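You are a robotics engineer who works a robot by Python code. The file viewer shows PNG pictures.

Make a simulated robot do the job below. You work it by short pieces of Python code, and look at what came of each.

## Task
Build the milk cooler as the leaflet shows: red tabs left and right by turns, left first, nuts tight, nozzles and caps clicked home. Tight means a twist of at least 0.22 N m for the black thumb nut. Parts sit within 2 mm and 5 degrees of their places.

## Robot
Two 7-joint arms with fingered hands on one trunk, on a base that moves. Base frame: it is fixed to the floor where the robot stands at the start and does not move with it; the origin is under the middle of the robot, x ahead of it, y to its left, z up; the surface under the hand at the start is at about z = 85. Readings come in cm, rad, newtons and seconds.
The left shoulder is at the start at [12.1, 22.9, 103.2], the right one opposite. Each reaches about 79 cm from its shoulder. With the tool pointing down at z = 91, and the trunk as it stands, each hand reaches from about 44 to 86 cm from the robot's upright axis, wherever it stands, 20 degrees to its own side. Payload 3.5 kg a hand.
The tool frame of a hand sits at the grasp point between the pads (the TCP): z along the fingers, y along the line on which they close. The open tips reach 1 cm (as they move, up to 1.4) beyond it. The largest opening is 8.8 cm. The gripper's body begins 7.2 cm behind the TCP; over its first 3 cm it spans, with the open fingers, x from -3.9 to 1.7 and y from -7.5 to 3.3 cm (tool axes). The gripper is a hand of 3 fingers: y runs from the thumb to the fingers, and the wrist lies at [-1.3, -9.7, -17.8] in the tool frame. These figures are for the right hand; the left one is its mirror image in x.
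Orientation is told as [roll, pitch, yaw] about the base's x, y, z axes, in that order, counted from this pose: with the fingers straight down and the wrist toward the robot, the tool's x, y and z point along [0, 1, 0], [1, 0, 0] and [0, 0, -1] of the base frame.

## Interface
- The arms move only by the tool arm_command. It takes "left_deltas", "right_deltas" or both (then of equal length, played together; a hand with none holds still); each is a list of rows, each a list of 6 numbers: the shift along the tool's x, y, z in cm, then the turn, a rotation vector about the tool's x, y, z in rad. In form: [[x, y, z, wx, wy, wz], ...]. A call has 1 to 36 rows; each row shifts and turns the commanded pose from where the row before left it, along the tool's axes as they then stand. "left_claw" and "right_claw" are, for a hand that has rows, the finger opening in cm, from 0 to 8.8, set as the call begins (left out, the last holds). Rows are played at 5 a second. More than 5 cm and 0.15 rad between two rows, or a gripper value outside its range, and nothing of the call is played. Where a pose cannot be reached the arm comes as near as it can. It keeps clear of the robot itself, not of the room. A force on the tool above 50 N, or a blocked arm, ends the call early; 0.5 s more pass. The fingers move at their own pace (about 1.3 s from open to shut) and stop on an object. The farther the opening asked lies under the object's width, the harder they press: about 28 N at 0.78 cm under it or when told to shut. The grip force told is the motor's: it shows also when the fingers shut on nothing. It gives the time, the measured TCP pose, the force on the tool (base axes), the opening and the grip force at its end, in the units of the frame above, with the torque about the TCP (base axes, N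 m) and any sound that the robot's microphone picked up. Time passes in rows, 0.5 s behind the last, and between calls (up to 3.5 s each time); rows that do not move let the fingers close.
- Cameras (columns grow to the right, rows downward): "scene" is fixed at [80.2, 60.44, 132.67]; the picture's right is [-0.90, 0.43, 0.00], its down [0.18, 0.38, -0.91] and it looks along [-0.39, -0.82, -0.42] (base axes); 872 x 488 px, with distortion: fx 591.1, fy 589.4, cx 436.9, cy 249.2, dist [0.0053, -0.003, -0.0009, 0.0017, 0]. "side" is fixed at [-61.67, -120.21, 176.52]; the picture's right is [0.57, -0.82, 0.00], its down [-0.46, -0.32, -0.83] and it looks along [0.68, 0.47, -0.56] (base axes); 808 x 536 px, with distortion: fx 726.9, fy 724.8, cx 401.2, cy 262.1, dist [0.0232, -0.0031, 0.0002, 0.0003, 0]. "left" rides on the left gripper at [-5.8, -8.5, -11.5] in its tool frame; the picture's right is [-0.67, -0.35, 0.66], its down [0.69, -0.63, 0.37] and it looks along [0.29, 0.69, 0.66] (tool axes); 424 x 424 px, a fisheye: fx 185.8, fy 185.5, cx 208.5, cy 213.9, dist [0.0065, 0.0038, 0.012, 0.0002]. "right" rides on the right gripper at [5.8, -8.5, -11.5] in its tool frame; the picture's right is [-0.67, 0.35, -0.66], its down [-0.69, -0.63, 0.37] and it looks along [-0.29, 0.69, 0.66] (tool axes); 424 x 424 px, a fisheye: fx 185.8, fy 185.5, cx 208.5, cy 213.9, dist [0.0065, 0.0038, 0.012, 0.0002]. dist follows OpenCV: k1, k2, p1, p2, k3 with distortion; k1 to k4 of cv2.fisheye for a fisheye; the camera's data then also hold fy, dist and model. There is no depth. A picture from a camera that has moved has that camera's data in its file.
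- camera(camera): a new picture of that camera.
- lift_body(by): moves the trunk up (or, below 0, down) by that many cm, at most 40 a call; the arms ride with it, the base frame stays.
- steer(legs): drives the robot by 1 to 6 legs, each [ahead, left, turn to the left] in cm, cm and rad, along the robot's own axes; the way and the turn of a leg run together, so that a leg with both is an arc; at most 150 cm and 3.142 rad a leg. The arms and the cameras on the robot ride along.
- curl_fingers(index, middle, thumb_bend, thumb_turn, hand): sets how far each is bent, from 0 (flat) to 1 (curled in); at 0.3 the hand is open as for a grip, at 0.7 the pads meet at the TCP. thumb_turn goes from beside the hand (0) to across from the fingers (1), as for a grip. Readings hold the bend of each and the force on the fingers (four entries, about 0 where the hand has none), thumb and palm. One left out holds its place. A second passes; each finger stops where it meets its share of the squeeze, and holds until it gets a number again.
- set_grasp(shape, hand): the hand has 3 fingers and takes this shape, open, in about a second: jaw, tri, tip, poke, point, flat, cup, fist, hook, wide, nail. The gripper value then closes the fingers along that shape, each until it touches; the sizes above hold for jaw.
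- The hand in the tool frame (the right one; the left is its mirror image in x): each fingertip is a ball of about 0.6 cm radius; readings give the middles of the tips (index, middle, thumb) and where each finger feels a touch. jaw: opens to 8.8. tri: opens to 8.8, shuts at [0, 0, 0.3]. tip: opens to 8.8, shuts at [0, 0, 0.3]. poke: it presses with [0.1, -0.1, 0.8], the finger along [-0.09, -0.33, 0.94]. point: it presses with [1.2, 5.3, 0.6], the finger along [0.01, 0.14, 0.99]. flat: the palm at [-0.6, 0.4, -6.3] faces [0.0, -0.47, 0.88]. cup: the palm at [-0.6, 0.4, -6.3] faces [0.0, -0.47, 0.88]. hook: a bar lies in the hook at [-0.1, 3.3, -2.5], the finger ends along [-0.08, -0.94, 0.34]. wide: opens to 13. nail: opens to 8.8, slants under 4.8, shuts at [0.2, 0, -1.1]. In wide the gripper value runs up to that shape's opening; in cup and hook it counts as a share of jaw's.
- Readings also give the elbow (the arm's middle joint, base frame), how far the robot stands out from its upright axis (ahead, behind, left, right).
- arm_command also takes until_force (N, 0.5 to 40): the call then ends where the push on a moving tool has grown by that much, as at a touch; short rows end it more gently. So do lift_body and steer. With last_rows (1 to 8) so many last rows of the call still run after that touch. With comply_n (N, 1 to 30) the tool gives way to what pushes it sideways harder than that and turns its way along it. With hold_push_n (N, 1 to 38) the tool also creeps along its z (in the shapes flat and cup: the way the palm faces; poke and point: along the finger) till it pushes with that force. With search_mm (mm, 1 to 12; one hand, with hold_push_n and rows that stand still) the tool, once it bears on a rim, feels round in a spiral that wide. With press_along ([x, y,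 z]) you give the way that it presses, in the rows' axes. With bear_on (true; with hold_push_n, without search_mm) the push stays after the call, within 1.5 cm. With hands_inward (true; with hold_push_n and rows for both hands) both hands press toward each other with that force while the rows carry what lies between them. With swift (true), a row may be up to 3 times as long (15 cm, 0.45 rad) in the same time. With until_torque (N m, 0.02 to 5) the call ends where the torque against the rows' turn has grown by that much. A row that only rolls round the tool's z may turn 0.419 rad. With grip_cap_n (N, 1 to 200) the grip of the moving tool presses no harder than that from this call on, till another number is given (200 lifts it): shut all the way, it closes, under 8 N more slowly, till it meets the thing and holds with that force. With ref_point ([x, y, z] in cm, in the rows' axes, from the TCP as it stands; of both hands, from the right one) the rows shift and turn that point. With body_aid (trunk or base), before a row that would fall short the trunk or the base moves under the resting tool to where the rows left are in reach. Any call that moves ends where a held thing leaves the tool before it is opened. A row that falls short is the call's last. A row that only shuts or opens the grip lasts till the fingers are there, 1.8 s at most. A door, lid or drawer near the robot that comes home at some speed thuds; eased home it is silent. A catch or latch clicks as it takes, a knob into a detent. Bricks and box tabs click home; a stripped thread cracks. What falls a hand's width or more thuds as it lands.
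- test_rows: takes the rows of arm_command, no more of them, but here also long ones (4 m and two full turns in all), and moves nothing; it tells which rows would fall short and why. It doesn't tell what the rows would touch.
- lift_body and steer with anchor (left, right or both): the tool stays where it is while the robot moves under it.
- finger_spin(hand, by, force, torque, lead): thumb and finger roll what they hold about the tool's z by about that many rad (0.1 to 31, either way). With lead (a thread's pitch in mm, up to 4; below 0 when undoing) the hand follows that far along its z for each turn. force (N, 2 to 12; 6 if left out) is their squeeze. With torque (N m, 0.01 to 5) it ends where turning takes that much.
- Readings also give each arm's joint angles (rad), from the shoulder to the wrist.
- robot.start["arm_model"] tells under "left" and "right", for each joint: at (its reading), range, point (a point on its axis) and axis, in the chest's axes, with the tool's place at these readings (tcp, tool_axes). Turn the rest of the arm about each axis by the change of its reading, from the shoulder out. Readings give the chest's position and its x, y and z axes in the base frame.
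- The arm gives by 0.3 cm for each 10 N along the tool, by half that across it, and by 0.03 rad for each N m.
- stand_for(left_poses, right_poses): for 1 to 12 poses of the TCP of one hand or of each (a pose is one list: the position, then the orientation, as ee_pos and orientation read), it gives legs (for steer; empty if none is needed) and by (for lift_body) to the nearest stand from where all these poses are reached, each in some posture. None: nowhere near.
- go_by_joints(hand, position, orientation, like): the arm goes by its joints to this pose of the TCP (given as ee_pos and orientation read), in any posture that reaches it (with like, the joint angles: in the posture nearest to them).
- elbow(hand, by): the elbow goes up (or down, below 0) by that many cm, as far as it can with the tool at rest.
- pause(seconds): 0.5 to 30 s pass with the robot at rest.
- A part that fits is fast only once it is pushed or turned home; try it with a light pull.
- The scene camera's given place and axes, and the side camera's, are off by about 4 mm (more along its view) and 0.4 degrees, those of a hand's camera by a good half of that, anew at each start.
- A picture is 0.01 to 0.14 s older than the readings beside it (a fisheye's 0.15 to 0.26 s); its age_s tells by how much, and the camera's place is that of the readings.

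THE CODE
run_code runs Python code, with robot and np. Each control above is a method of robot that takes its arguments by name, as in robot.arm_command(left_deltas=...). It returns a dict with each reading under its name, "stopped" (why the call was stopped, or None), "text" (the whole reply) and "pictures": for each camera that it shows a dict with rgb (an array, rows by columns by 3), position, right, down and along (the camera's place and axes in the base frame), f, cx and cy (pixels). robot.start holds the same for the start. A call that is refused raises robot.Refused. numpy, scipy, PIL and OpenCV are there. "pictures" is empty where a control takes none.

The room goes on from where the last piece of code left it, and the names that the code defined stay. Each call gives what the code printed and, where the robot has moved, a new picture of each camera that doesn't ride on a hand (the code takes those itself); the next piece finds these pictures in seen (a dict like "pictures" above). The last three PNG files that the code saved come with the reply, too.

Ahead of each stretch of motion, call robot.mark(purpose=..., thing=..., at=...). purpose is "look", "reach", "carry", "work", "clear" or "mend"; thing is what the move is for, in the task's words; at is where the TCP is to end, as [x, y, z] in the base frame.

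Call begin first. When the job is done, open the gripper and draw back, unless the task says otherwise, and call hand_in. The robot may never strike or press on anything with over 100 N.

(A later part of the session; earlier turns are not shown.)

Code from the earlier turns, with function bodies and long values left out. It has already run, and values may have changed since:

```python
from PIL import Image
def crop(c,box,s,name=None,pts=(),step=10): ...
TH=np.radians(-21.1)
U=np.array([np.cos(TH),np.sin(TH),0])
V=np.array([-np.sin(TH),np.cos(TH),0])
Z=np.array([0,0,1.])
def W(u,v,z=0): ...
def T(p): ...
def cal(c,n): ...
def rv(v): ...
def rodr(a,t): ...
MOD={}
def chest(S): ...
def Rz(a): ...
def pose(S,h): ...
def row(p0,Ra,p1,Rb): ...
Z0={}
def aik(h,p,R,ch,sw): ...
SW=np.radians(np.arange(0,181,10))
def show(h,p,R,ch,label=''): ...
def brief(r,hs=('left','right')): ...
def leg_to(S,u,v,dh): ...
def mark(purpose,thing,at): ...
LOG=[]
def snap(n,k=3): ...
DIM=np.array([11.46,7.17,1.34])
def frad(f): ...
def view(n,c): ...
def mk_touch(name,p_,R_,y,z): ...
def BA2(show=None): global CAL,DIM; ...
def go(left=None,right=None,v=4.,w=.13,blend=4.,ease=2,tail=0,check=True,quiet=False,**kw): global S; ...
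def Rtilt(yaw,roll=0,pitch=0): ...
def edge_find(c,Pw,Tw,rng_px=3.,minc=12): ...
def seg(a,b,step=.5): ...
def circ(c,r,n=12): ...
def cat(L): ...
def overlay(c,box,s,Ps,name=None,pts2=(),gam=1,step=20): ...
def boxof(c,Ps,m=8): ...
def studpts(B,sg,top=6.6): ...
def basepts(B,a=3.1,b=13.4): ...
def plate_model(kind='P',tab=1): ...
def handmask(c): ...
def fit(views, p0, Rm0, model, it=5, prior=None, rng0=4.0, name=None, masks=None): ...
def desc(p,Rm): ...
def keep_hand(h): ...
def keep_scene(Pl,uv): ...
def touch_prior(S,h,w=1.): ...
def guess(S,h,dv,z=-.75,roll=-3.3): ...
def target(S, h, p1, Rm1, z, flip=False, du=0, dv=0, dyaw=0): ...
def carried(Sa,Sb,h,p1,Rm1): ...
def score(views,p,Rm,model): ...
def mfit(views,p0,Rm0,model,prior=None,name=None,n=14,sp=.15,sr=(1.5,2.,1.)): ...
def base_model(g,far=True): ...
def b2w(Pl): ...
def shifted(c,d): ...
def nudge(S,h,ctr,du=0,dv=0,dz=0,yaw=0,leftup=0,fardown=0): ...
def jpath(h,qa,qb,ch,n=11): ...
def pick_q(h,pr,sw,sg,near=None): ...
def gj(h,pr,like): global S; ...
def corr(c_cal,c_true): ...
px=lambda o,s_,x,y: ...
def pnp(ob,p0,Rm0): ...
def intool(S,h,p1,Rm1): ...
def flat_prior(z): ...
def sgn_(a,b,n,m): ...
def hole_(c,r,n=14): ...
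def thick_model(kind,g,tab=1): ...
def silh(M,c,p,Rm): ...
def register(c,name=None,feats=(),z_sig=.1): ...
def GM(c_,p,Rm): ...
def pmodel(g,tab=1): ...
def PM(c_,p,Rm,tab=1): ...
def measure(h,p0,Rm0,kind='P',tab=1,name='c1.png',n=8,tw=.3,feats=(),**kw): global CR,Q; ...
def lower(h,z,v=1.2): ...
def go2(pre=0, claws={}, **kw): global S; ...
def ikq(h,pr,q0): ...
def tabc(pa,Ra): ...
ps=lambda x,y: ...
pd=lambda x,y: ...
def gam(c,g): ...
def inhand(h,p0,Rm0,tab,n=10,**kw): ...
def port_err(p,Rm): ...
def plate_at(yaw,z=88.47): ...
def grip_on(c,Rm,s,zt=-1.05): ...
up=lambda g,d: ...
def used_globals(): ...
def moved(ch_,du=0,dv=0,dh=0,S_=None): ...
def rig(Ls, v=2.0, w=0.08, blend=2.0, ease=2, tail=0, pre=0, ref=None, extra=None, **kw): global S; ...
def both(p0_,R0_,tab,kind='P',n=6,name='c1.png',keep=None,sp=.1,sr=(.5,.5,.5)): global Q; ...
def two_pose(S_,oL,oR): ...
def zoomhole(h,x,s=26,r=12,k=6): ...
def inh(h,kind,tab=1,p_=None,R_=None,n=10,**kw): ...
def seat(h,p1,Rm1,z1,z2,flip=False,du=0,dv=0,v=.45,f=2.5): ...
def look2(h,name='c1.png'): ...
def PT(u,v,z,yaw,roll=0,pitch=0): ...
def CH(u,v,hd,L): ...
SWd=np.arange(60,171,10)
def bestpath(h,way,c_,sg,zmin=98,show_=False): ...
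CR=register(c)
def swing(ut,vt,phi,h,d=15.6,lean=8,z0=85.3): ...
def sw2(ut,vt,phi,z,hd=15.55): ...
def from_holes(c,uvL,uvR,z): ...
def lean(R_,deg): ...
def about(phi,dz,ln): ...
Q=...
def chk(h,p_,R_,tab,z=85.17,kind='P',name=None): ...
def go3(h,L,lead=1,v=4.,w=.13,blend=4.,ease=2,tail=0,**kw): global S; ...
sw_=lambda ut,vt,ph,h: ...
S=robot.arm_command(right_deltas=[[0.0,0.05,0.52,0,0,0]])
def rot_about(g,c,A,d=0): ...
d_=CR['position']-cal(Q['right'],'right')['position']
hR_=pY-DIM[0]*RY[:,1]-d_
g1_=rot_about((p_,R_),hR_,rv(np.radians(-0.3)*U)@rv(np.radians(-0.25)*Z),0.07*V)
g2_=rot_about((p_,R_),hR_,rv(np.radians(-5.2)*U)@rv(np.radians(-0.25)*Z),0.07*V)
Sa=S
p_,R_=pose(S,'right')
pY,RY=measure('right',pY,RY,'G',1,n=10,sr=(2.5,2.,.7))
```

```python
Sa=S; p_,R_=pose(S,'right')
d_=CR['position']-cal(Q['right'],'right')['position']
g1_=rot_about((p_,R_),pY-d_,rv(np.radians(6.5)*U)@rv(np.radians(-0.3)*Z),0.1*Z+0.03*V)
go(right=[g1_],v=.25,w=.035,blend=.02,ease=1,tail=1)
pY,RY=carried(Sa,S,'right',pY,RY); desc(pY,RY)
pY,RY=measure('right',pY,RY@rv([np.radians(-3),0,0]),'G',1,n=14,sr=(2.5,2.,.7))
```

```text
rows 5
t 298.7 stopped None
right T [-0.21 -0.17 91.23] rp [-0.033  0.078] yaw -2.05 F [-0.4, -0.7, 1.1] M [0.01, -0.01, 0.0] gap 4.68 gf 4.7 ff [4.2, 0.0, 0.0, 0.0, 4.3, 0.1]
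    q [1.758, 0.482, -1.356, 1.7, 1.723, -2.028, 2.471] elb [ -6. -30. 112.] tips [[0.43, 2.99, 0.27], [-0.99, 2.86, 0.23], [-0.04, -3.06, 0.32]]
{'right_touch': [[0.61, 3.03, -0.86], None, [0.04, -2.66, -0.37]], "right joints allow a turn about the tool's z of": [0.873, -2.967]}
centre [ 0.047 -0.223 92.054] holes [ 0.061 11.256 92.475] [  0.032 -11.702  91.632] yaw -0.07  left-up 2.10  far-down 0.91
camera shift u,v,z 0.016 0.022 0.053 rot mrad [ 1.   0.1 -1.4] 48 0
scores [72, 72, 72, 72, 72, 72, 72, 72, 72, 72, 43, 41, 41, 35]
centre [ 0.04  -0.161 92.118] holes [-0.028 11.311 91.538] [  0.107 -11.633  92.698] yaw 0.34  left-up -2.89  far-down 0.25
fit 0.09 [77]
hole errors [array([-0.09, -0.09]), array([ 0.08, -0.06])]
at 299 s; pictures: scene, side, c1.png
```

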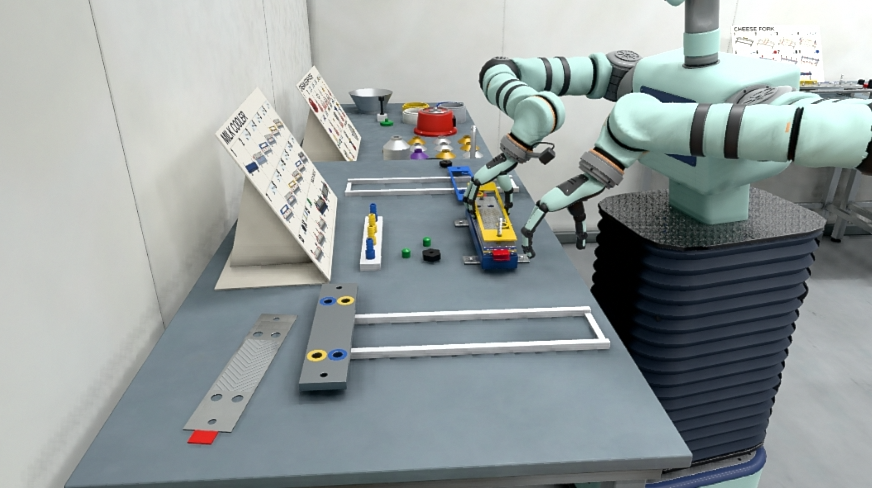

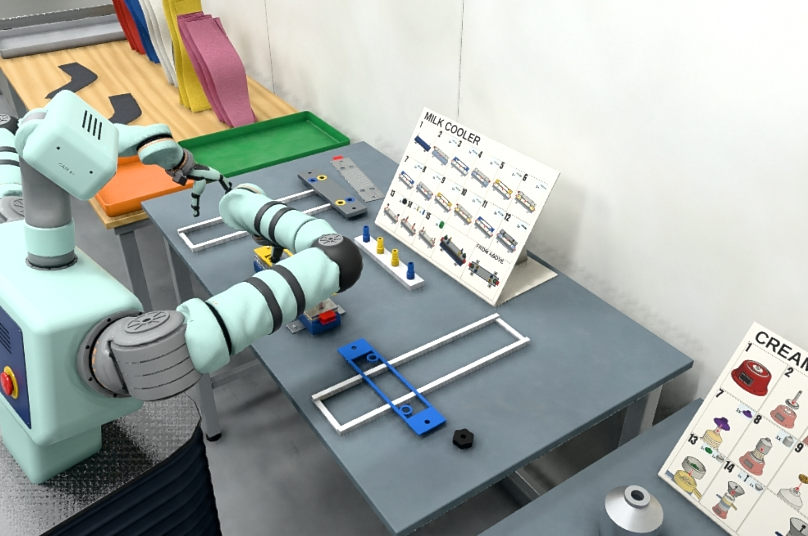

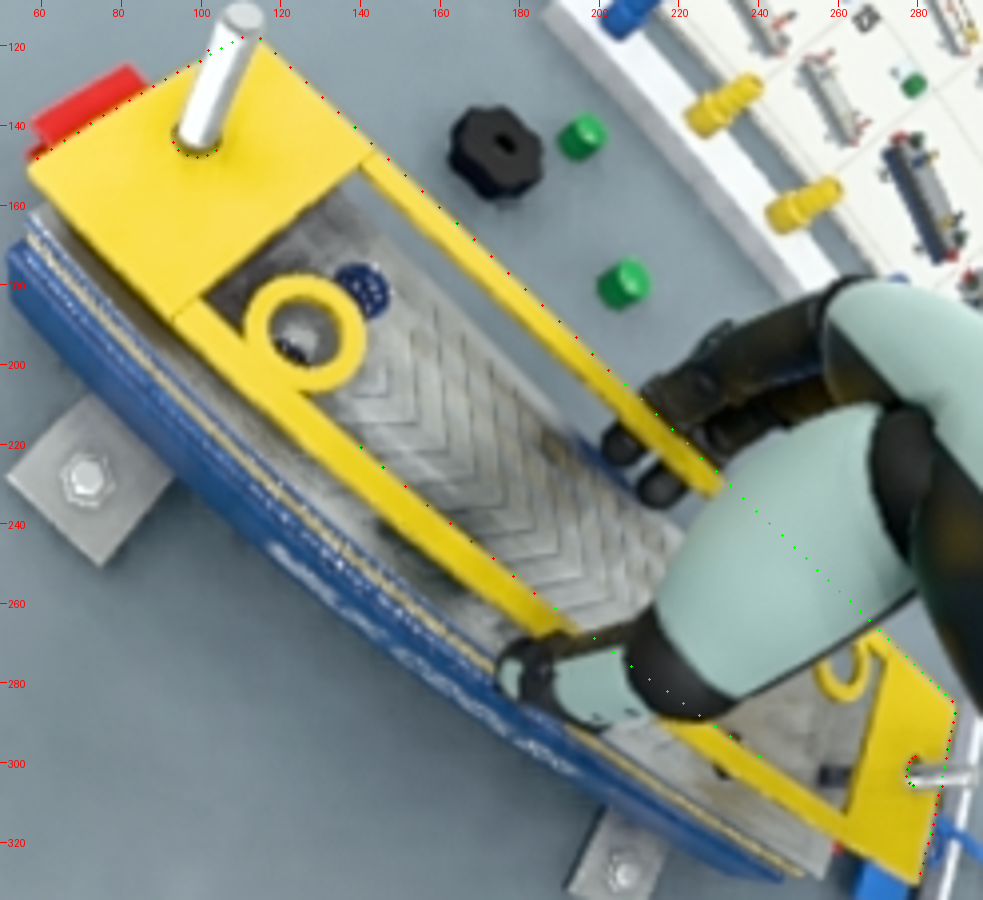

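```python
p_,R_=pose(S,'right')
g1_=rot_about((p_,R_),p_+0.7*Z,rv(np.radians(3.5)*U),-0.15*Z)
mark('clear','yellow gasket',g1_[0])
S=robot.arm_command(right_deltas=[row(p_,R_,*g1_),[0.]*6],right_claw=6.8); LOG.append(S); brief(S,['right'])
r=snap('right'); Image.fromarray(r['rgb']).resize((1060,1060),Image.BICUBIC).save('b.png')
c=snap('scene'); crop(c,(450,160,550,280),8,'a.png',step=0)
```

```text
t 299.6 stopped None
right T [-0.08  0.07 91.06] rp [0.026 0.077] yaw -1.7 F [0.5, 0.0, -0.1] M [0.0, 0.01, 0.0] gap 5.53 gf 0.0 ff [0.3, 0.0, 0.0, 0.0, 0.2, 0.0]
    q [1.728, 0.51, -1.335, 1.738, 1.667, -1.984, 2.475] elb [ -6. -30. 112.] tips [[0.47, 3.4, 0.39], [-0.87, 3.21, 0.33], [-0.11, -3.41, 0.28]]
{"right joints allow a turn about the tool's z of": [0.873, -2.967]}
at 300 s; pictures: scene, side, b.png, a.png
```

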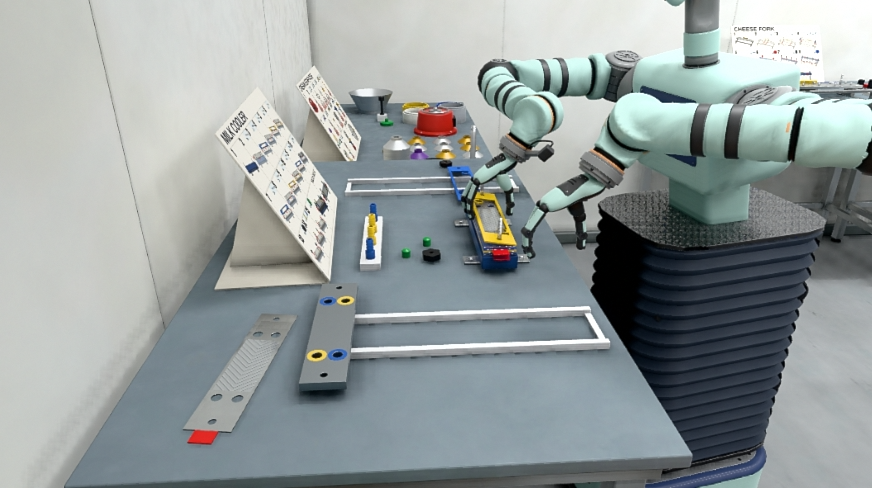

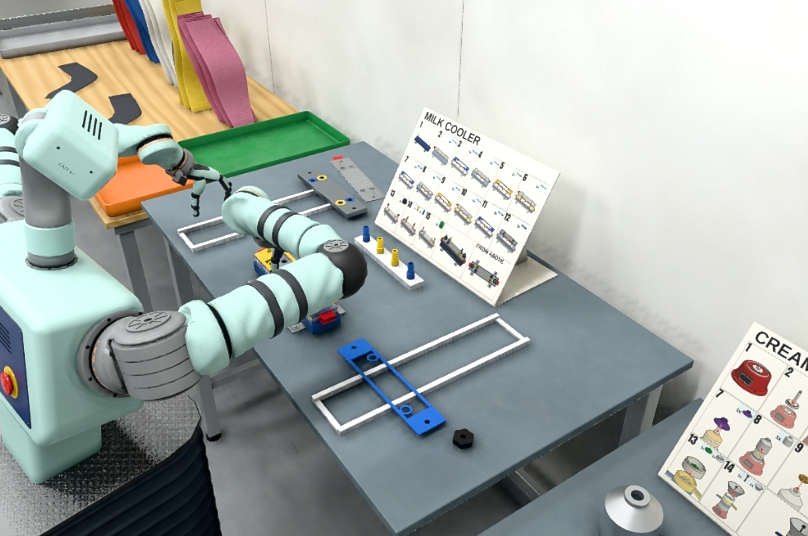

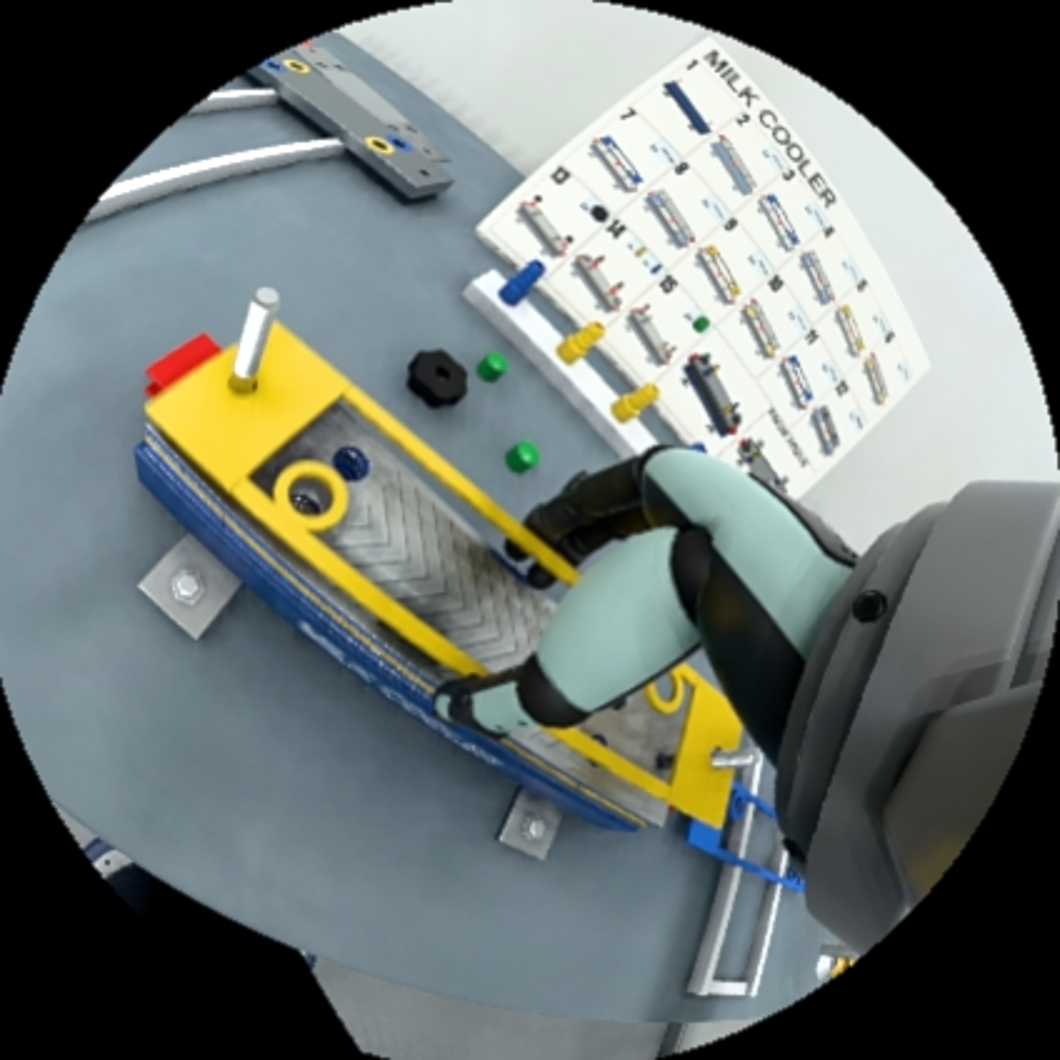

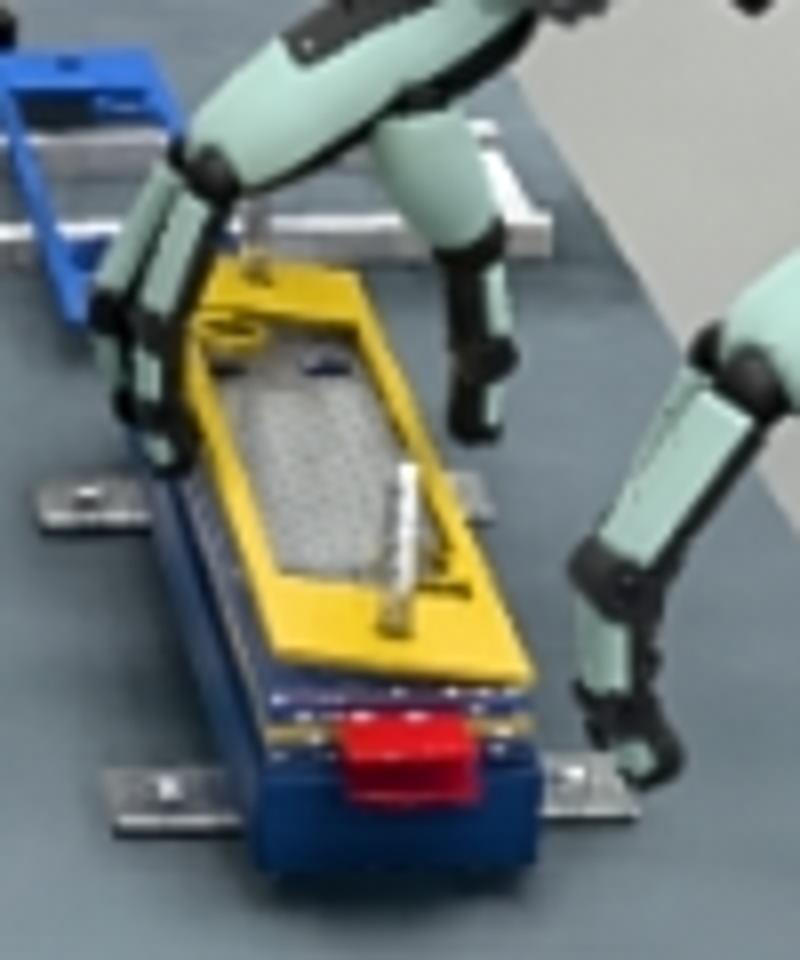

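```python
S=robot.pause(seconds=0.5); LOG.append(S); brief(S,['right'])
r=snap('right'); Image.fromarray(r['rgb']).resize((1060,1060),Image.BICUBIC).save('b.png')
c=snap('scene'); crop(c,(450,160,550,280),8,'a.png',step=0)
def swD(ut,vt,psi,h,d=15.6,l0=3.,z0=85.05,k=1.):
    ps=np.radians(psi); hd=np.sqrt(d*d-h*h); al=np.degrees(np.arcsin(h/d))
    return W(ut-hd*np.sin(ps),vt-hd*np.cos(ps),z0+h),Rtilt(-psi,0,-(l0+k*al))
wD=[('pre',PT(38.4,38.3,90,-8.7)),('D',swD(40.76,53.74,8.7,0)),('1',swD(39.5,55.5,8,4.2)),('2',swD(30,56,5,4.6)),('3',swD(19.5,55.5,3,4.6)),('4',swD(17.3,50,0,3)),('5',PT(17,33.3,86.2,0))]
g=wD[3][1]; print(T(g[0]),g[1][:,2]@V)
for st in [(-37,12,0),(-37,16,0),(-37,8,0),(-37,10,8),(-37,10,-8),(-37,14,-10),(-39,14,-10)]:
    print(st,[(L_,bestpath('left',wD,CH(*st,L_),1)) for L_ in (0,2,4,6)])
```

```text
t 300.3 stopped None
right T [-0.08  0.04 91.08] rp [0.026 0.077] yaw -1.7 F [0.4, 0.7, 0.8] M [-0.02, 0.0, 0.02] gap 6.92 gf 0.1 ff [0.1, 0.0, 0.0, 0.1, 0.0, 0.0]
    q [1.728, 0.51, -1.335, 1.738, 1.667, -1.984, 2.475] elb [ -6. -30. 112.] tips [[0.53, 4.03, 0.39], [-0.95, 3.97, 0.3], [0.05, -3.99, 0.32]]
{'left_mean force': [0.27, -0.35, -0.2], 'right_mean force': [0.07, 0.01, -0.26]}
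[28.701 41.15  89.65 ] -0.3431657792775316
(-37, 12, 0) [(0, (0, '2')), (2, (0, '3')), (4, (0, '3')), (6, (0, '1'))]
(-37, 16, 0) [(0, (0, 'D')), (2, (0, '2')), (4, (0, '2')), (6, (0, '2'))]
(-37, 8, 0) [(0, (0, '3')), (2, (0, '3')), (4, (0, '1')), (6, (0, 'D'))]
(-37, 10, 8) [(0, (0, 'pre')), (2, (0, 'pre')), (4, (0, 'pre')), (6, (0, 'pre'))]
(-37, 10, -8) [(0, (0, 'D')), (2, (0, '2')), (4, (0, '3')), (6, (0, '3'))]
(-37, 14, -10) [(0, (0, 'pre')), (2, (0, 'D')), (4, (0, 'D')), (6, (0, '2'))]
(-39, 14, -10) [(0, (0, 'D')), (2, (0, '2')), (4, (0, '2')), (6, (0, '3'))]
at 300 s; pictures: scene, side, b.png, a.png
```

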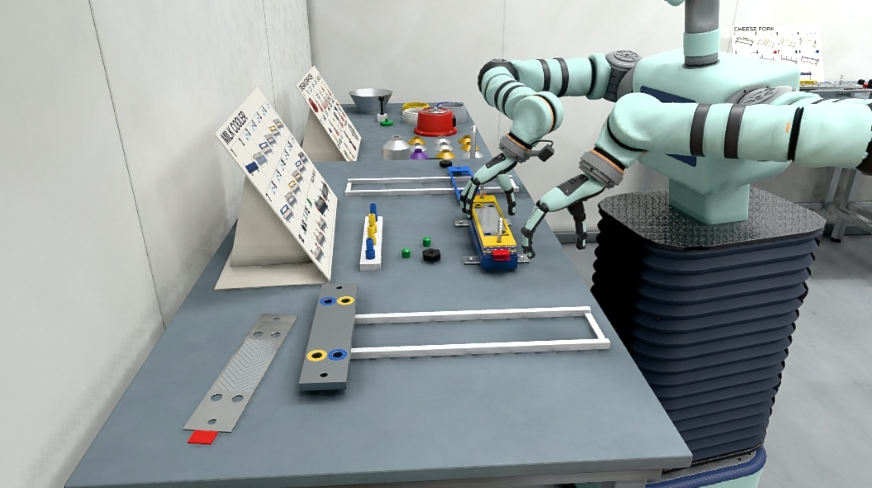

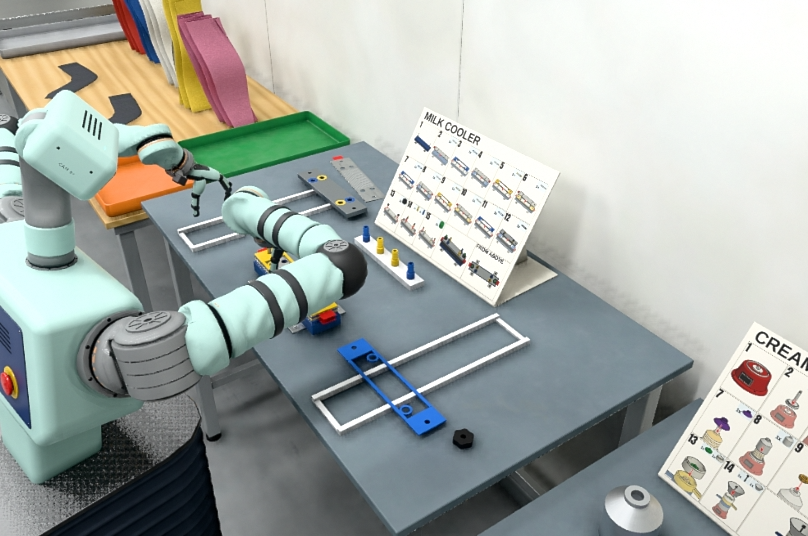

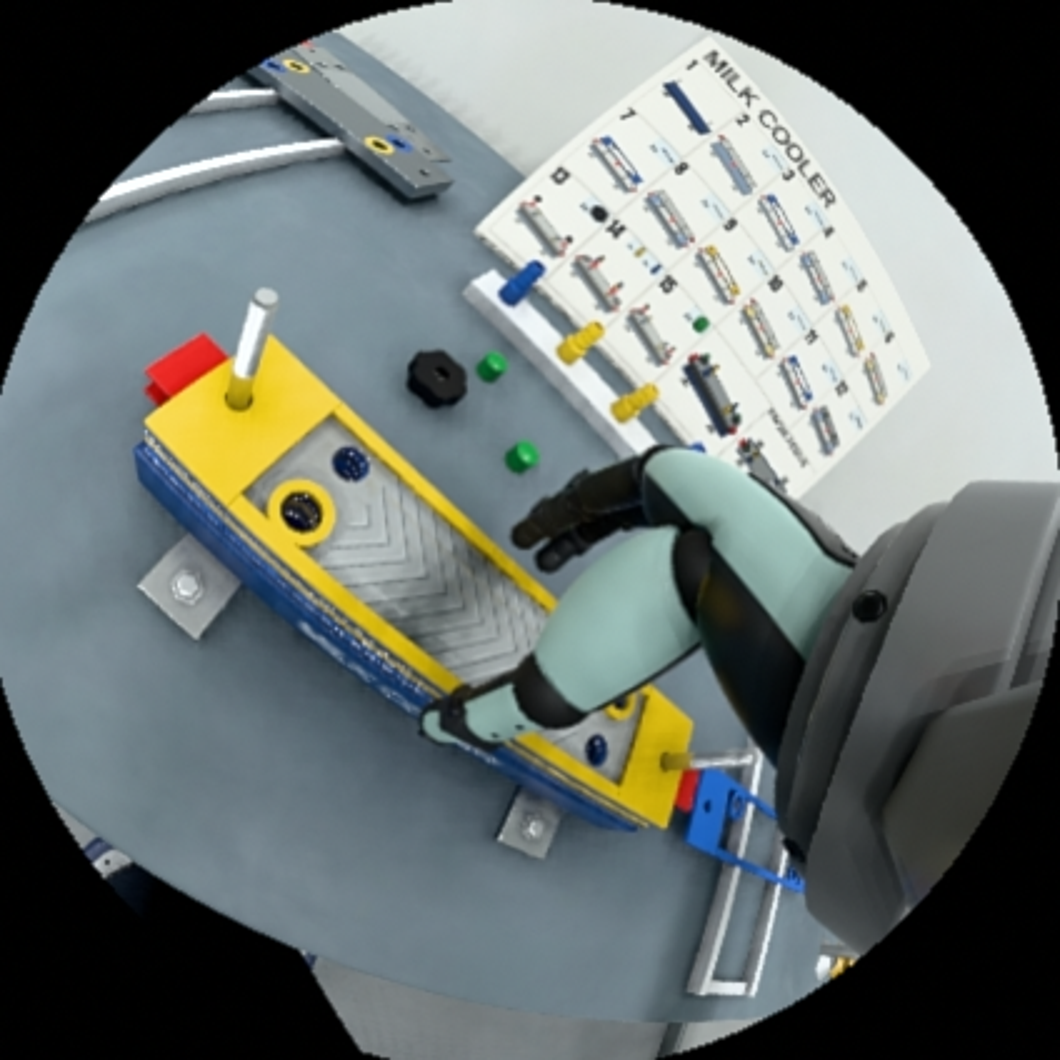

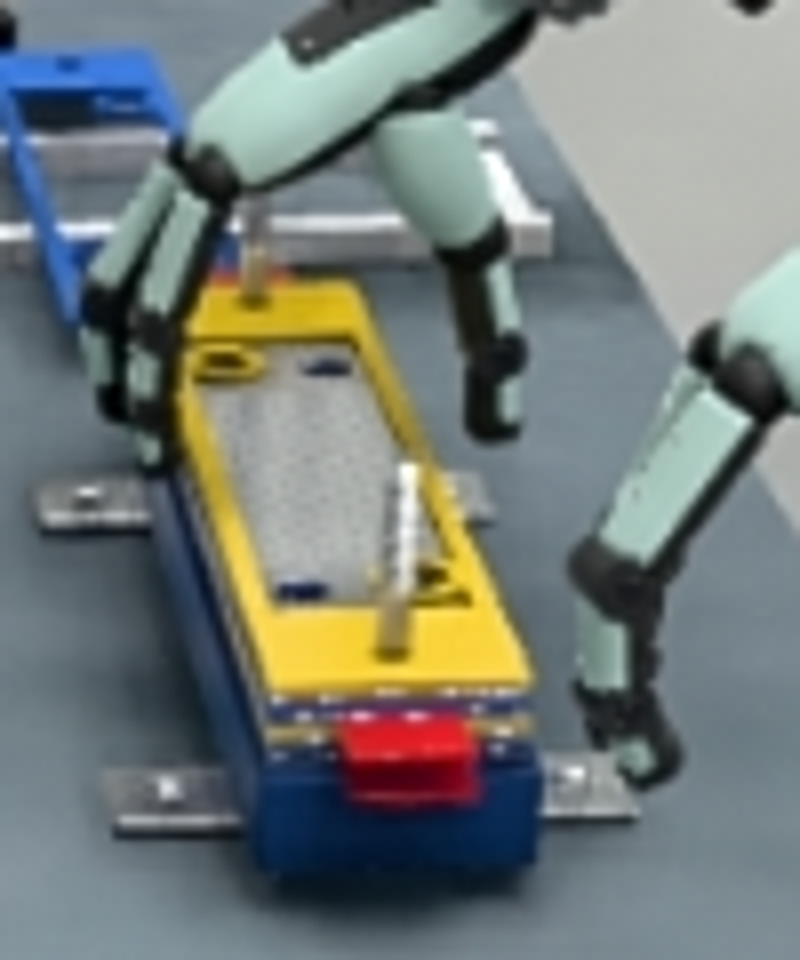

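```python
print(np.degrees(SW).round(0), SWd, MOD['left']['rng'])
for st,L_ in [((-37,12,0),4),((-37,18,0),4),((-37,5,0),4)]:
    print(st,L_)
    for nm,g in wD: show('left',*g,CH(*st,L_),nm)
print(S['left_joint angles'])
```

```text
[  0.  10.  20.  30.  40.  50.  60.  70.  80.  90. 100. 110. 120. 130. 140. 150. 160. 170. 180.] [ 60  70  80  90 100 110 120 130 140 150 160 170] [[-1.152  2.967]
 [-0.401  2.566]
 [-2.566  2.566]
 [ 0.035  2.513]
 [-2.862  2.862]
 [-2.862  2.862]
 [-3.002  3.002]]
(-37, 12, 0) 4
pre                     | 666666666666531.... | 0...021100000011...
D                       | 666666666666531.... | ....1211000000110..
1                       | 4444444444420...... | ..02333222233331...
2                       | 78999999998642..... | ...00....00...1....
3                       | 246666666666321.... | 2.....0123443200...
4                       | 234444444444410.... | 220...124444410....
5                       | 223444444444420.... | 22320...1234420....
(-37, 18, 0) 4
pre                     | 6666666666666431... | 1....100........0..
D                       | 6666666666666420... | 0...000........00..
1                       | 66666666665420..... | ...1111000001121...
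2                       | 789999999998631.... | 0......0122221.....
3                       | 245555555555410.... | 20...0234555410....
4                       | 234444444444430.... | 231...012444430....
5                       | 2233444444444420... | 22320...01244420...
(-37, 5, 0) 4
pre                     | 444444444444310.... | ...0133333333331...
D                       | 33333333333331..... | ...12333333333320..
1                       | ................... | ...................
2                       | 7899999987542...... | ...121100.00121....
3                       | 34677777777732.0... | 1..01...0000..20...
4                       | 2455555555553210... | 21....0234553210...
5                       | 234444444444410.... | 2320...02344410....
[1.239, 1.642, -0.962, 2.159, -2.311, 1.286, -2.506]
at 300 s; pictures: none, as the robot has not moved
```

```python
wP=[('rack',PT(17,33.3,86,0)),('up',PT(14,30,96,0)),('mid',PT(4,12,97,0)),('St',PT(0,0,96,0)),('Stlow',PT(0,0,91,0)),('St',PT(0,0,97,0)),('mid',PT(14,20,97,0)),('T',PT(27.5,33.4,86.8,0))]
for st,L_ in [((-49,5,0),8),((-49,12,-10),8),((-50,0,0),8)]:
    print(st,L_)
    for nm,g in wP: show('left',*g,CH(*st,L_),nm)
for st in [(-37,12,0),(-37,16,0),(-37,8,0),(-37,10,8),(-37,10,-8),(-37,14,-10),(-39,14,-10),(-40,16,-10)]:
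    print(st,[(L_,bestpath('left',wD,CH(*st,L_),-1)) for L_ in (0,2,4,6)])
for st in [(-49,5,0),(-49,12,-10),(-49,14,-10),(-50,0,0),(-49,10,0)]:
    print(st,[(L_,sg,bestpath('left',wP,CH(*st,L_),sg)) for L_ in (4,8) for sg in (-1,1)])
```

```text
(-49, 5, 0) 8
rack                    | 6789999999997420... | 20.....012345420...
up                      | 566789999998631.... | 531....01234531....
mid                     | 0..01356666666421.. | 0..01...013566421..
St                      | 00..013567777653211 | 00..0.1..0246653211
Stlow                   | 0122235677777754321 | 0110.00..0135654321
St                      | 0....13467777653210 | 0.....1..0246653210
mid                     | 4566789999997531... | 4431...023556531...
T                       | ................... | ...................
(-49, 12, -10) 8
rack                    | 678999999999631.... | 320....02345631....
up                      | 334567777777520.... | 3331...02356520....
mid                     | .....024666665421.. | .....00..12465421..
St                      | 0.....1356667654321 | 0.....1...245654321
Stlow                   | 0111123566666654310 | 0110.01...135654310
St                      | 0.....1356667653211 | 0.....0...245653211
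mid                     | 4334567888886420... | 43310...12466420...
T                       | 7888888888887531... | 10......01122221...
(-50, 0, 0) 8
rack                    | 7889999999997420... | 1....0..01123320...
up                      | 667899999998631.... | 420.....0123331....
mid                     | 0.012466666665310.. | 0.011...024565310..
St                      | 0...013566666653210 | 0...0.0..0246653210
Stlow                   | 1222345666666653210 | 1221.00..0235653210
St                      | 0....13566666643210 | 0.....0..1246643210
mid                     | 5667899999996420... | 5420...023455420...
T                       | ................... | ...................
(-37, 12, 0) [(0, (np.float64(0.4), '')), (2, (np.float64(0.43), '')), (4, (np.float64(0.46), '')), (6, (0, '1'))]
(-37, 16, 0) [(0, (np.float64(0.42), '')), (2, (np.float64(0.44), '')), (4, (np.float64(0.47), '')), (6, (np.float64(0.44), ''))]
(-37, 8, 0) [(0, (np.float64(0.4), '')), (2, (np.float64(0.41), '')), (4, (0, '1')), (6, (0, 'D'))]
(-37, 10, 8) [(0, (0, 'pre')), (2, (0, 'pre')), (4, (0, 'pre')), (6, (0, 'pre'))]
(-37, 10, -8) [(0, (np.float64(0.27), '')), (2, (np.float64(0.3), '')), (4, (np.float64(0.33), '')), (6, (np.float64(0.37), ''))]
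(-37, 14, -10) [(0, (np.float64(0.24), '')), (2, (np.float64(0.26), '')), (4, (np.float64(0.3), '')), (6, (np.float64(0.34), ''))]
(-39, 14, -10) [(0, (np.float64(0.32), '')), (2, (np.float64(0.34), '')), (4, (np.float64(0.38), '')), (6, (np.float64(0.42), ''))]
(-40, 16, -10) [(0, (np.float64(0.36), '')), (2, (np.float64(0.39), '')), (4, (np.float64(0.42), '')), (6, (np.float64(0.47), ''))]
(-49, 5, 0) [(4, -1, (0, 'T')), (4, 1, (0, 'T')), (8, -1, (0, 'T')), (8, 1, (0, 'T'))]
(-49, 12, -10) [(4, -1, (np.float64(0.58), '')), (4, 1, (np.float64(0.31), '')), (8, -1, (np.float64(0.61), '')), (8, 1, (np.float64(0.25), ''))]
(-49, 14, -10) [(4, -1, (np.float64(0.63), '')), (4, 1, (np.float64(0.35), '')), (8, -1, (np.float64(0.66), '')), (8, 1, (np.float64(0.29), ''))]
(-50, 0, 0) [(4, -1, (0, 'T')), (4, 1, (0, 'T')), (8, -1, (0, 'T')), (8, 1, (0, 'T'))]
(-49, 10, 0) [(4, -1, (np.float64(0.55), '')), (4, 1, (0, 'T')), (8, -1, (0, 'T')), (8, 1, (0, 'T'))]
at 300 s; pictures: none, as the robot has not moved
```

```python
def fk(h,q,ch):
    z=Z0[h]; A=np.eye(3); b=np.zeros(3); pts=[]
    for i in range(7):
        Ri=rodr(z['ax'][i],q[i]); pi_=z['pts'][i]
        pts.append(A@pi_+b)
        b=A@(pi_-Ri@pi_)+b; A=A@Ri
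    cp,cR=ch
    return cp+cR@(A@z['p']+b),cR@A@z['R'],[cp+cR@x for x in pts]
print(T(fk('left',S['left_joint angles'],chest(S))[0]),T(S['left_ee_pos']))
LS=(-38.5,14,-8); PS=(-48.4,15.4,-8)
chL=CH(*LS,4)
print(bestpath('left',wD,chL,-1,show_=True))
print(bestpath('left',wP,CH(*PS,8),-1,show_=True))
wR=[('G1',PT(1.2,-33.5,86.1,0)),('up',PT(1,-28,96,0)),('St',PT(0,0,96,0)),('Stlow',PT(0,0,91,0)),('St',PT(0,0,97,0)),('mid',PT(2,-25,97,-20)),('nut2',PT(4.5,-50.9,86,-35))]
print(bestpath('right',wR,CH(*PS,8),-1,show_=True))
q0=np.array([1.634,1.765,-1.328,2.239,-2.251,1.192,-2.423])
gD=PT(38.4,38.3,95,-8.7)
L_=[l for l in aik('left',*gD,chL,np.radians([90,100,110])) if l[1][5]<0 and l[1][1]<1.87]
for l in L_: print(np.degrees(l[0]),l[1].round(2),round(l[2],2))
q1=L_[0][1]
for t in np.linspace(0,1,9):
    p,R,pts=fk('left',q0+(q1-q0)*t,chL); print(round(t,2),T(p).round(0),'cam',T(p+R@np.array([-5.8,-8.5,-11.5])).round(0),'elb',T(pts[3]).round(0))
```

```text
[-5.778 27.085 96.074] [-5.454 27.136 96.09 ]
  pre      60 [ 1.45  0.88 -0.6   0.88  1.42 -1.43  0.58] [  2.  47. 101.]
  D        60 [ 1.36  0.85 -0.58  0.86  1.4  -1.31  0.53] [ 1. 48. 99.]
  1        60 [ 1.38  0.96 -0.55  0.78  1.76 -1.34  0.45] [  0.  50. 101.]
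  2        70 [ 1.    1.24 -0.41  1.45  1.74 -1.3   0.84] [-7. 59. 99.]
  3        80 [ 0.52  1.45 -0.1   1.95  1.69 -1.21  1.11] [-14.  64. 101.]
  4        80 [ 0.79  1.38 -0.39  2.1   1.47 -1.41  1.51] [-11.  62. 101.]
  5        80 [ 1.02  1.28 -0.64  2.12  1.42 -1.74  1.68] [ -7.  59. 100.]
(np.float64(0.39), '')
  rack     70 [ 1.08  0.95 -0.7   1.56  1.21 -1.54  1.32] [-14.  54. 100.]
  up       60 [ 1.18  0.88 -0.52  1.7   1.44 -2.01  1.52] [-12.  52. 102.]
  mid      90 [ 1.75  0.73 -1.19  1.8   1.7  -2.02  2.21] [ -8.  42. 112.]
  St       120 [ 2.19  0.39 -1.63  1.52  1.85 -1.63  2.26] [-11.  29. 121.]
  Stlow    130 [ 2.24  0.33 -1.82  1.53  1.8  -1.41  2.28] [-12.  27. 121.]
  St       120 [ 2.21  0.4  -1.62  1.51  1.87 -1.64  2.25] [-12.  29. 121.]
  mid      60 [ 1.38  0.67 -0.66  1.56  1.41 -2.1   1.69] [ -9.  44. 103.]
  T        60 [ 1.35  0.67 -0.67  0.83  1.14 -1.31  0.85] [ -9.  44. 102.]
(np.float64(0.72), '')
  G1       70 [ 0.6   1.2  -0.23  1.64  1.49 -1.31  0.57] [-37. -37. 100.]
  up       60 [ 0.78  1.16 -0.13  1.79  1.63 -1.74  0.88] [-33. -37. 101.]
  St       60 [ 1.25  0.69 -0.65  2.02  1.6  -2.28  1.85] [-20. -24. 100.]
  Stlow    70 [ 1.26  0.79 -0.86  2.03  1.42 -1.99  1.8 ] [-21. -27. 101.]
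  St       60 [ 1.28  0.69 -0.64  2.01  1.64 -2.3   1.87] [-20. -24. 101.]
  mid      60 [ 0.93  1.09 -0.27  1.86  1.54 -2.03  1.47] [-30. -35. 101.]
  nut2     60 [ 0.91  1.09 -0.26  0.94  1.22 -1.29  0.68] [-30. -35. 101.]
(np.float64(0.48), '')
90.0 [ 1.78  1.01 -1.25  0.82  1.85 -1.26  0.57] 0.79
100.0 [ 1.87  1.03 -1.47  0.82  1.98 -1.17  0.54] 0.79
110.0 [ 1.96  1.03 -1.69  0.82  2.12 -1.09  0.49] 0.74
0.0 [16. 38. 92.] cam [  7.  33. 103.] elb [-12.  62. 114.]
0.12 [18. 29. 95.] cam [ 12.  31. 110.] elb [ -9.  61. 113.]
0.25 [ 23.  24. 103.] cam [ 19.  33. 115.] elb [ -7.  60. 113.]
0.38 [ 31.  24. 112.] cam [ 26.  38. 117.] elb [ -5.  58. 112.]
0.5 [ 39.  30. 117.] cam [ 31.  43. 115.] elb [ -3.  56. 112.]
0.62 [ 45.  38. 115.] cam [ 32.  45. 110.] elb [ -1.  54. 111.]
0.75 [ 47.  43. 109.] cam [ 32.  42. 106.] elb [  1.  52. 111.]
0.88 [ 45.  42. 101.] cam [ 31.  37. 106.] elb [  3.  49. 111.]
1.0 [41. 37. 97.] cam [ 31.  33. 108.] elb [  4.  47. 110.]
at 300 s; pictures: none, as the robot has not moved
```

```python
p_,R_=pose(S,'right')
g_=PT(12,-42,96,19)
mark('clear','yellow gasket',g_[0])
go(right=[(p_+6*Z,R_),PT(4,-14,98,5),g_],v=4.8,blend=4,ease=2)
mark('reach','last plate, tab left',W(16,38,92))
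S=robot.lift_body(by=-4); LOG.append(S); brief(S)
leg=leg_to(S,-38.8,14,np.radians(-8)); print(leg)
S=robot.steer(legs=[leg]); LOG.append(S); brief(S)
print(T(np.r_[S['robot x, y, heading'][:2],0]),np.degrees(S['robot x, y, heading'][2]-TH))
```

```text
rows 13
t 304.0 stopped None
right T [ 11.91 -42.03  95.68] rp [0.    0.003] yaw 19.09 F [0.0, -0.1, -0.4] M [-0.02, -0.01, -0.01] gap 6.92 gf 0.0 ff [0.1, 0.0, 0.0, 0.0, 0.1, 0.1]
    q [1.059, 1.676, -0.836, 1.806, 1.782, -1.059, 0.667] elb [-22. -61. 115.] tips [[0.53, 4.03, 0.39], [-0.95, 3.97, 0.3], [0.05, -3.99, 0.32]]
{"right joints allow a turn about the tool's z of": [1.571, -1.571]}
t 305.1 stopped None
left T [-5.71 26.96 92.07] rp [ 0.004 -0.004] yaw 10.96 F [0.1, 0.2, 0.3] M [0.01, 0.02, 0.06] gap 7.14 gf 0.1 ff [0.1, 0.0, 0.0, 0.1, 0.0, 0.1]
    q [1.138, 1.688, -0.78, 2.211, -2.307, 1.321, -2.515] elb [-40.  41. 111.] tips [[-0.6, 4.04, 0.29], [0.95, 4.14, 0.42], [0.03, -4.17, 0.31]]
right T [ 11.77 -42.04  91.93] rp [0.    0.005] yaw 19.09 F [-0.3, -0.3, -0.1] M [0.01, -0.03, 0.02] gap 6.92 gf 0.1 ff [0.0, 0.0, 0.0, 0.0, 0.0, 0.0]
    q [0.901, 1.721, -0.604, 1.855, 1.796, -1.087, 0.686] elb [-21. -62. 110.] tips [[0.53, 4.03, 0.39], [-0.95, 3.97, 0.3], [0.05, -3.99, 0.32]]
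[11.419907805035859, 26.819551614795273, -0.33189081233034995]
t 307.2 stopped None
left T [15.7  37.08 92.13] rp [ 0.007 -0.004] yaw -8.29 F [0.1, 0.1, -0.4] M [0.01, 0.01, -0.01] gap 7.14 gf 0.1 ff [0.0, 0.0, 0.0, 0.1, 0.0, 0.0]
    q [1.138, 1.689, -0.778, 2.215, -2.306, 1.321, -2.513] elb [-12.  63. 111.] tips [[-0.6, 4.04, 0.29], [0.95, 4.14, 0.42], [0.03, -4.17, 0.31]]
right T [  9.58 -33.88  91.75] rp [0.007 0.003] yaw -0.27 F [0.8, 0.2, -0.1] M [-0.05, -0.01, -0.01] gap 6.92 gf 0.1 ff [0.1, 0.0, 0.0, 0.0, 0.1, 0.0]
    q [0.895, 1.724, -0.604, 1.857, 1.799, -1.077, 0.681] elb [-28. -40. 111.] tips [[0.53, 4.03, 0.39], [-0.95, 3.97, 0.3], [0.05, -3.99, 0.32]]
[-38.999  14.096   0.   ] -8.120847551671984
at 307 s; pictures: scene, side
```

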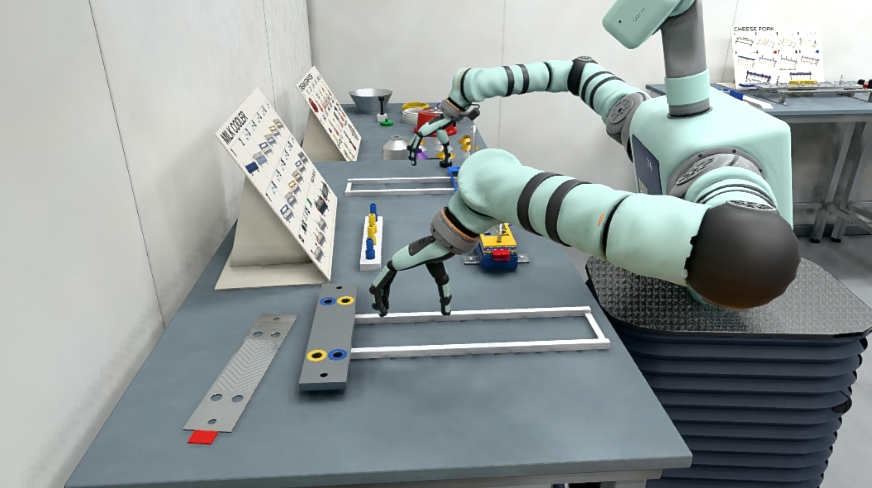

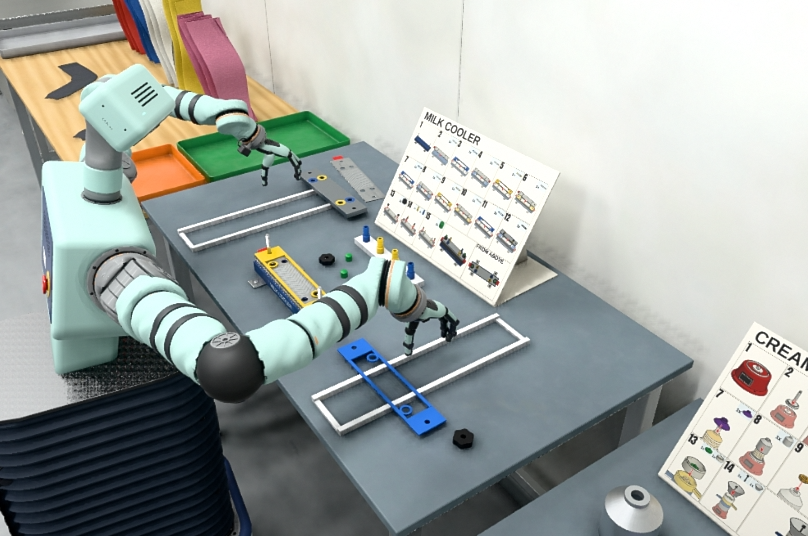

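```python
gD=PT(38.3,38.2,93,-8.7,0,-3)
L_=[l for l in aik('left',*gD,chest(S),np.radians([90])) if l[1][5]<0 and l[1][1]<1.87]; q1=L_[0][1]; print(q1.round(2))
q0=np.array(S['left_joint angles'])
for t in np.linspace(0,1,9):
    p,R,pts=fk('left',q0+(q1-q0)*t,chest(S)); print(round(t,2),T(p).round(0),'cam',T(p+R@np.array([-5.8,-8.5,-11.5])).round(0),'elb',T(pts[3]).round(0))
mark('reach','last plate, tab left',gD[0])
S=robot.set_grasp(shape='nail',hand='left'); LOG.append(S)
gj('left',gD,q1)
print(S['text'][:300])
```

```text
[ 1.71  1.   -1.23  0.79  1.87 -1.19  0.52]
0.0 [16. 37. 92.] cam [  6.  33. 104.] elb [-12.  62. 111.]
0.12 [17. 29. 95.] cam [ 12.  31. 109.] elb [ -9.  61. 110.]
0.25 [ 22.  24. 103.] cam [ 19.  34. 114.] elb [ -7.  60. 109.]
0.38 [ 30.  25. 110.] cam [ 26.  39. 115.] elb [ -5.  59. 108.]
0.5 [ 38.  31. 114.] cam [ 31.  44. 111.] elb [ -3.  57. 108.]
0.62 [ 45.  38. 111.] cam [ 32.  45. 105.] elb [ -1.  55. 108.]
0.75 [ 47.  43. 104.] cam [ 31.  42. 102.] elb [  1.  52. 108.]
0.88 [45. 42. 98.] cam [ 31.  38. 103.] elb [  2.  50. 109.]
1.0 [41. 37. 95.] cam [ 31.  33. 106.] elb [  3.  47. 110.]
t 312.1 stopped None
left T [38.36 38.22 92.93] rp [-0.053 -0.003] yaw -8.46 F [0.1, -0.5, -1.4] M [0.01, -0.03, -0.01] gap 8.1 gf 0.0 ff [0.0, 0.1, 0.1, 0.1, 0.0, 0.0]
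    q [1.623, 1.145, -1.185, 1.063, 1.796, -1.173, 0.653] elb [  1.  51. 109.] tips [[-0.13, 4.75, 0.19], [0.85, -0.29, -4.01], [0.02, -4.99, 0.09]]
time_s: 312.1
left_ee_pos: [75.48, -10.67, 92.93]
left_orientation: [-0.053, -0.003, -0.516]
left_force: [0.1, -0.5, -1.4]
left_moment: [0.01, -0.03, -0.01]
left_finger_gap: 8.1
left_gripper_force: 0.0
left_shape: nail
left_bend: [0.31, 0.93, 0.35, 0.98]
left_finger forces: [0.0, 0.1, 0.1, 0.1, 0.0,
at 312 s; pictures: scene, side
```

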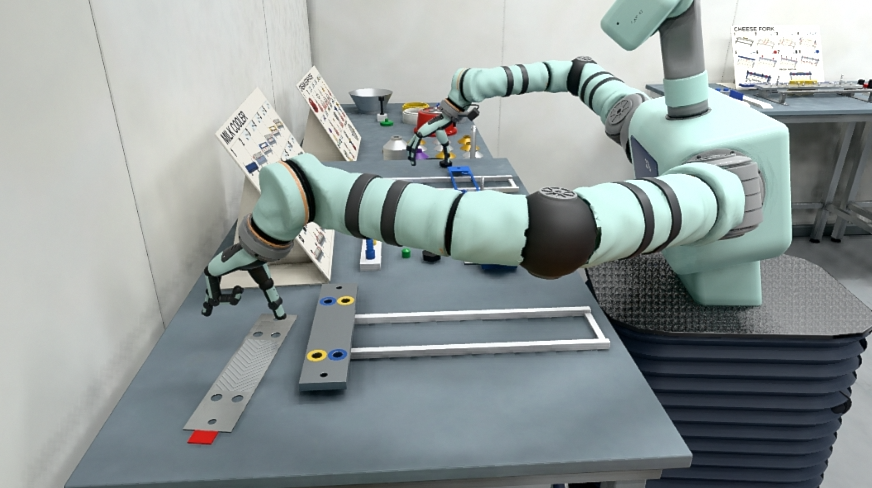

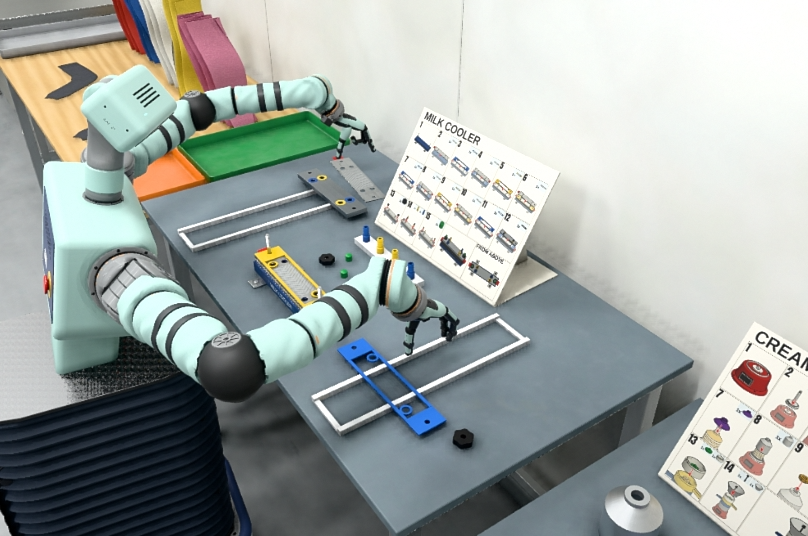

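```python
pD,RD,o_=chk('left',W(38.47,38.76,85.17),Rz(TH+np.radians(-8.7)),1,z=85.17,name='c1.png')
yD=np.degrees(np.arctan2(RD[1,0],RD[0,0])-TH); print(yD)
g_=(pD-0.5*RD[:,1]+0.95*Z,Rtilt(yD,0,-3))
mark('reach','last plate, tab left',g_[0]-0.9*Z)
go(left=[g_],v=2.5,ease=2,tail=2,left_claw=5.7,grip_cap_n=26)
pD,RD,o_=chk('left',pD,RD,1,z=85.17,name='c1.png')
```

```text
scores [129, 129, 129, 129, 129]
centre [38.398 38.725 85.004] holes [40.152 50.077 85.018] [36.645 27.373 84.99 ] yaw -8.78  left-up 0.07  far-down 0.59
fit 0.17 [151]
in tool: centre [ 0.921 -0.062  7.888] long axis [ 0.999  0.006 -0.054] across [-0.005  1.     0.014]
-8.78024135473887
rows 5
t 315.8 stopped None
left T [38.19 38.21 86.16] rp [-0.054  0.005] yaw -9.04 F [-1.3, -0.4, -0.5] M [0.03, 0.01, 0.01] gap 5.68 gf 0.0 ff [0.0, 0.1, 0.1, 0.1, 0.0, 0.0]
    q [1.503, 1.105, -1.185, 1.059, 1.714, -1.035, 0.618] elb [  1.  51. 106.] tips [[-0.14, 2.98, -0.58], [0.78, -0.39, -4.06], [0.01, -3.25, -0.53]]
{'left_mean force': [0.04, 0.03, 0.1], 'right_mean force': [0.07, -0.23, 0.1], "left joints allow a turn about the tool's z of": [0.698, -1.396]}
scores [115, 115, 115, 115, 115]
centre [38.575 38.588 85.041] holes [40.288 49.946 85.099] [36.862 27.23  84.984] yaw -8.58  left-up 0.29  far-down 0.75
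fit 0.24 [152]
in tool: centre [0.496 0.33  1.092] long axis [ 0.998 -0.008 -0.059] across [0.009 1.    0.008]
at 316 s; pictures: scene, side, c1.png
```

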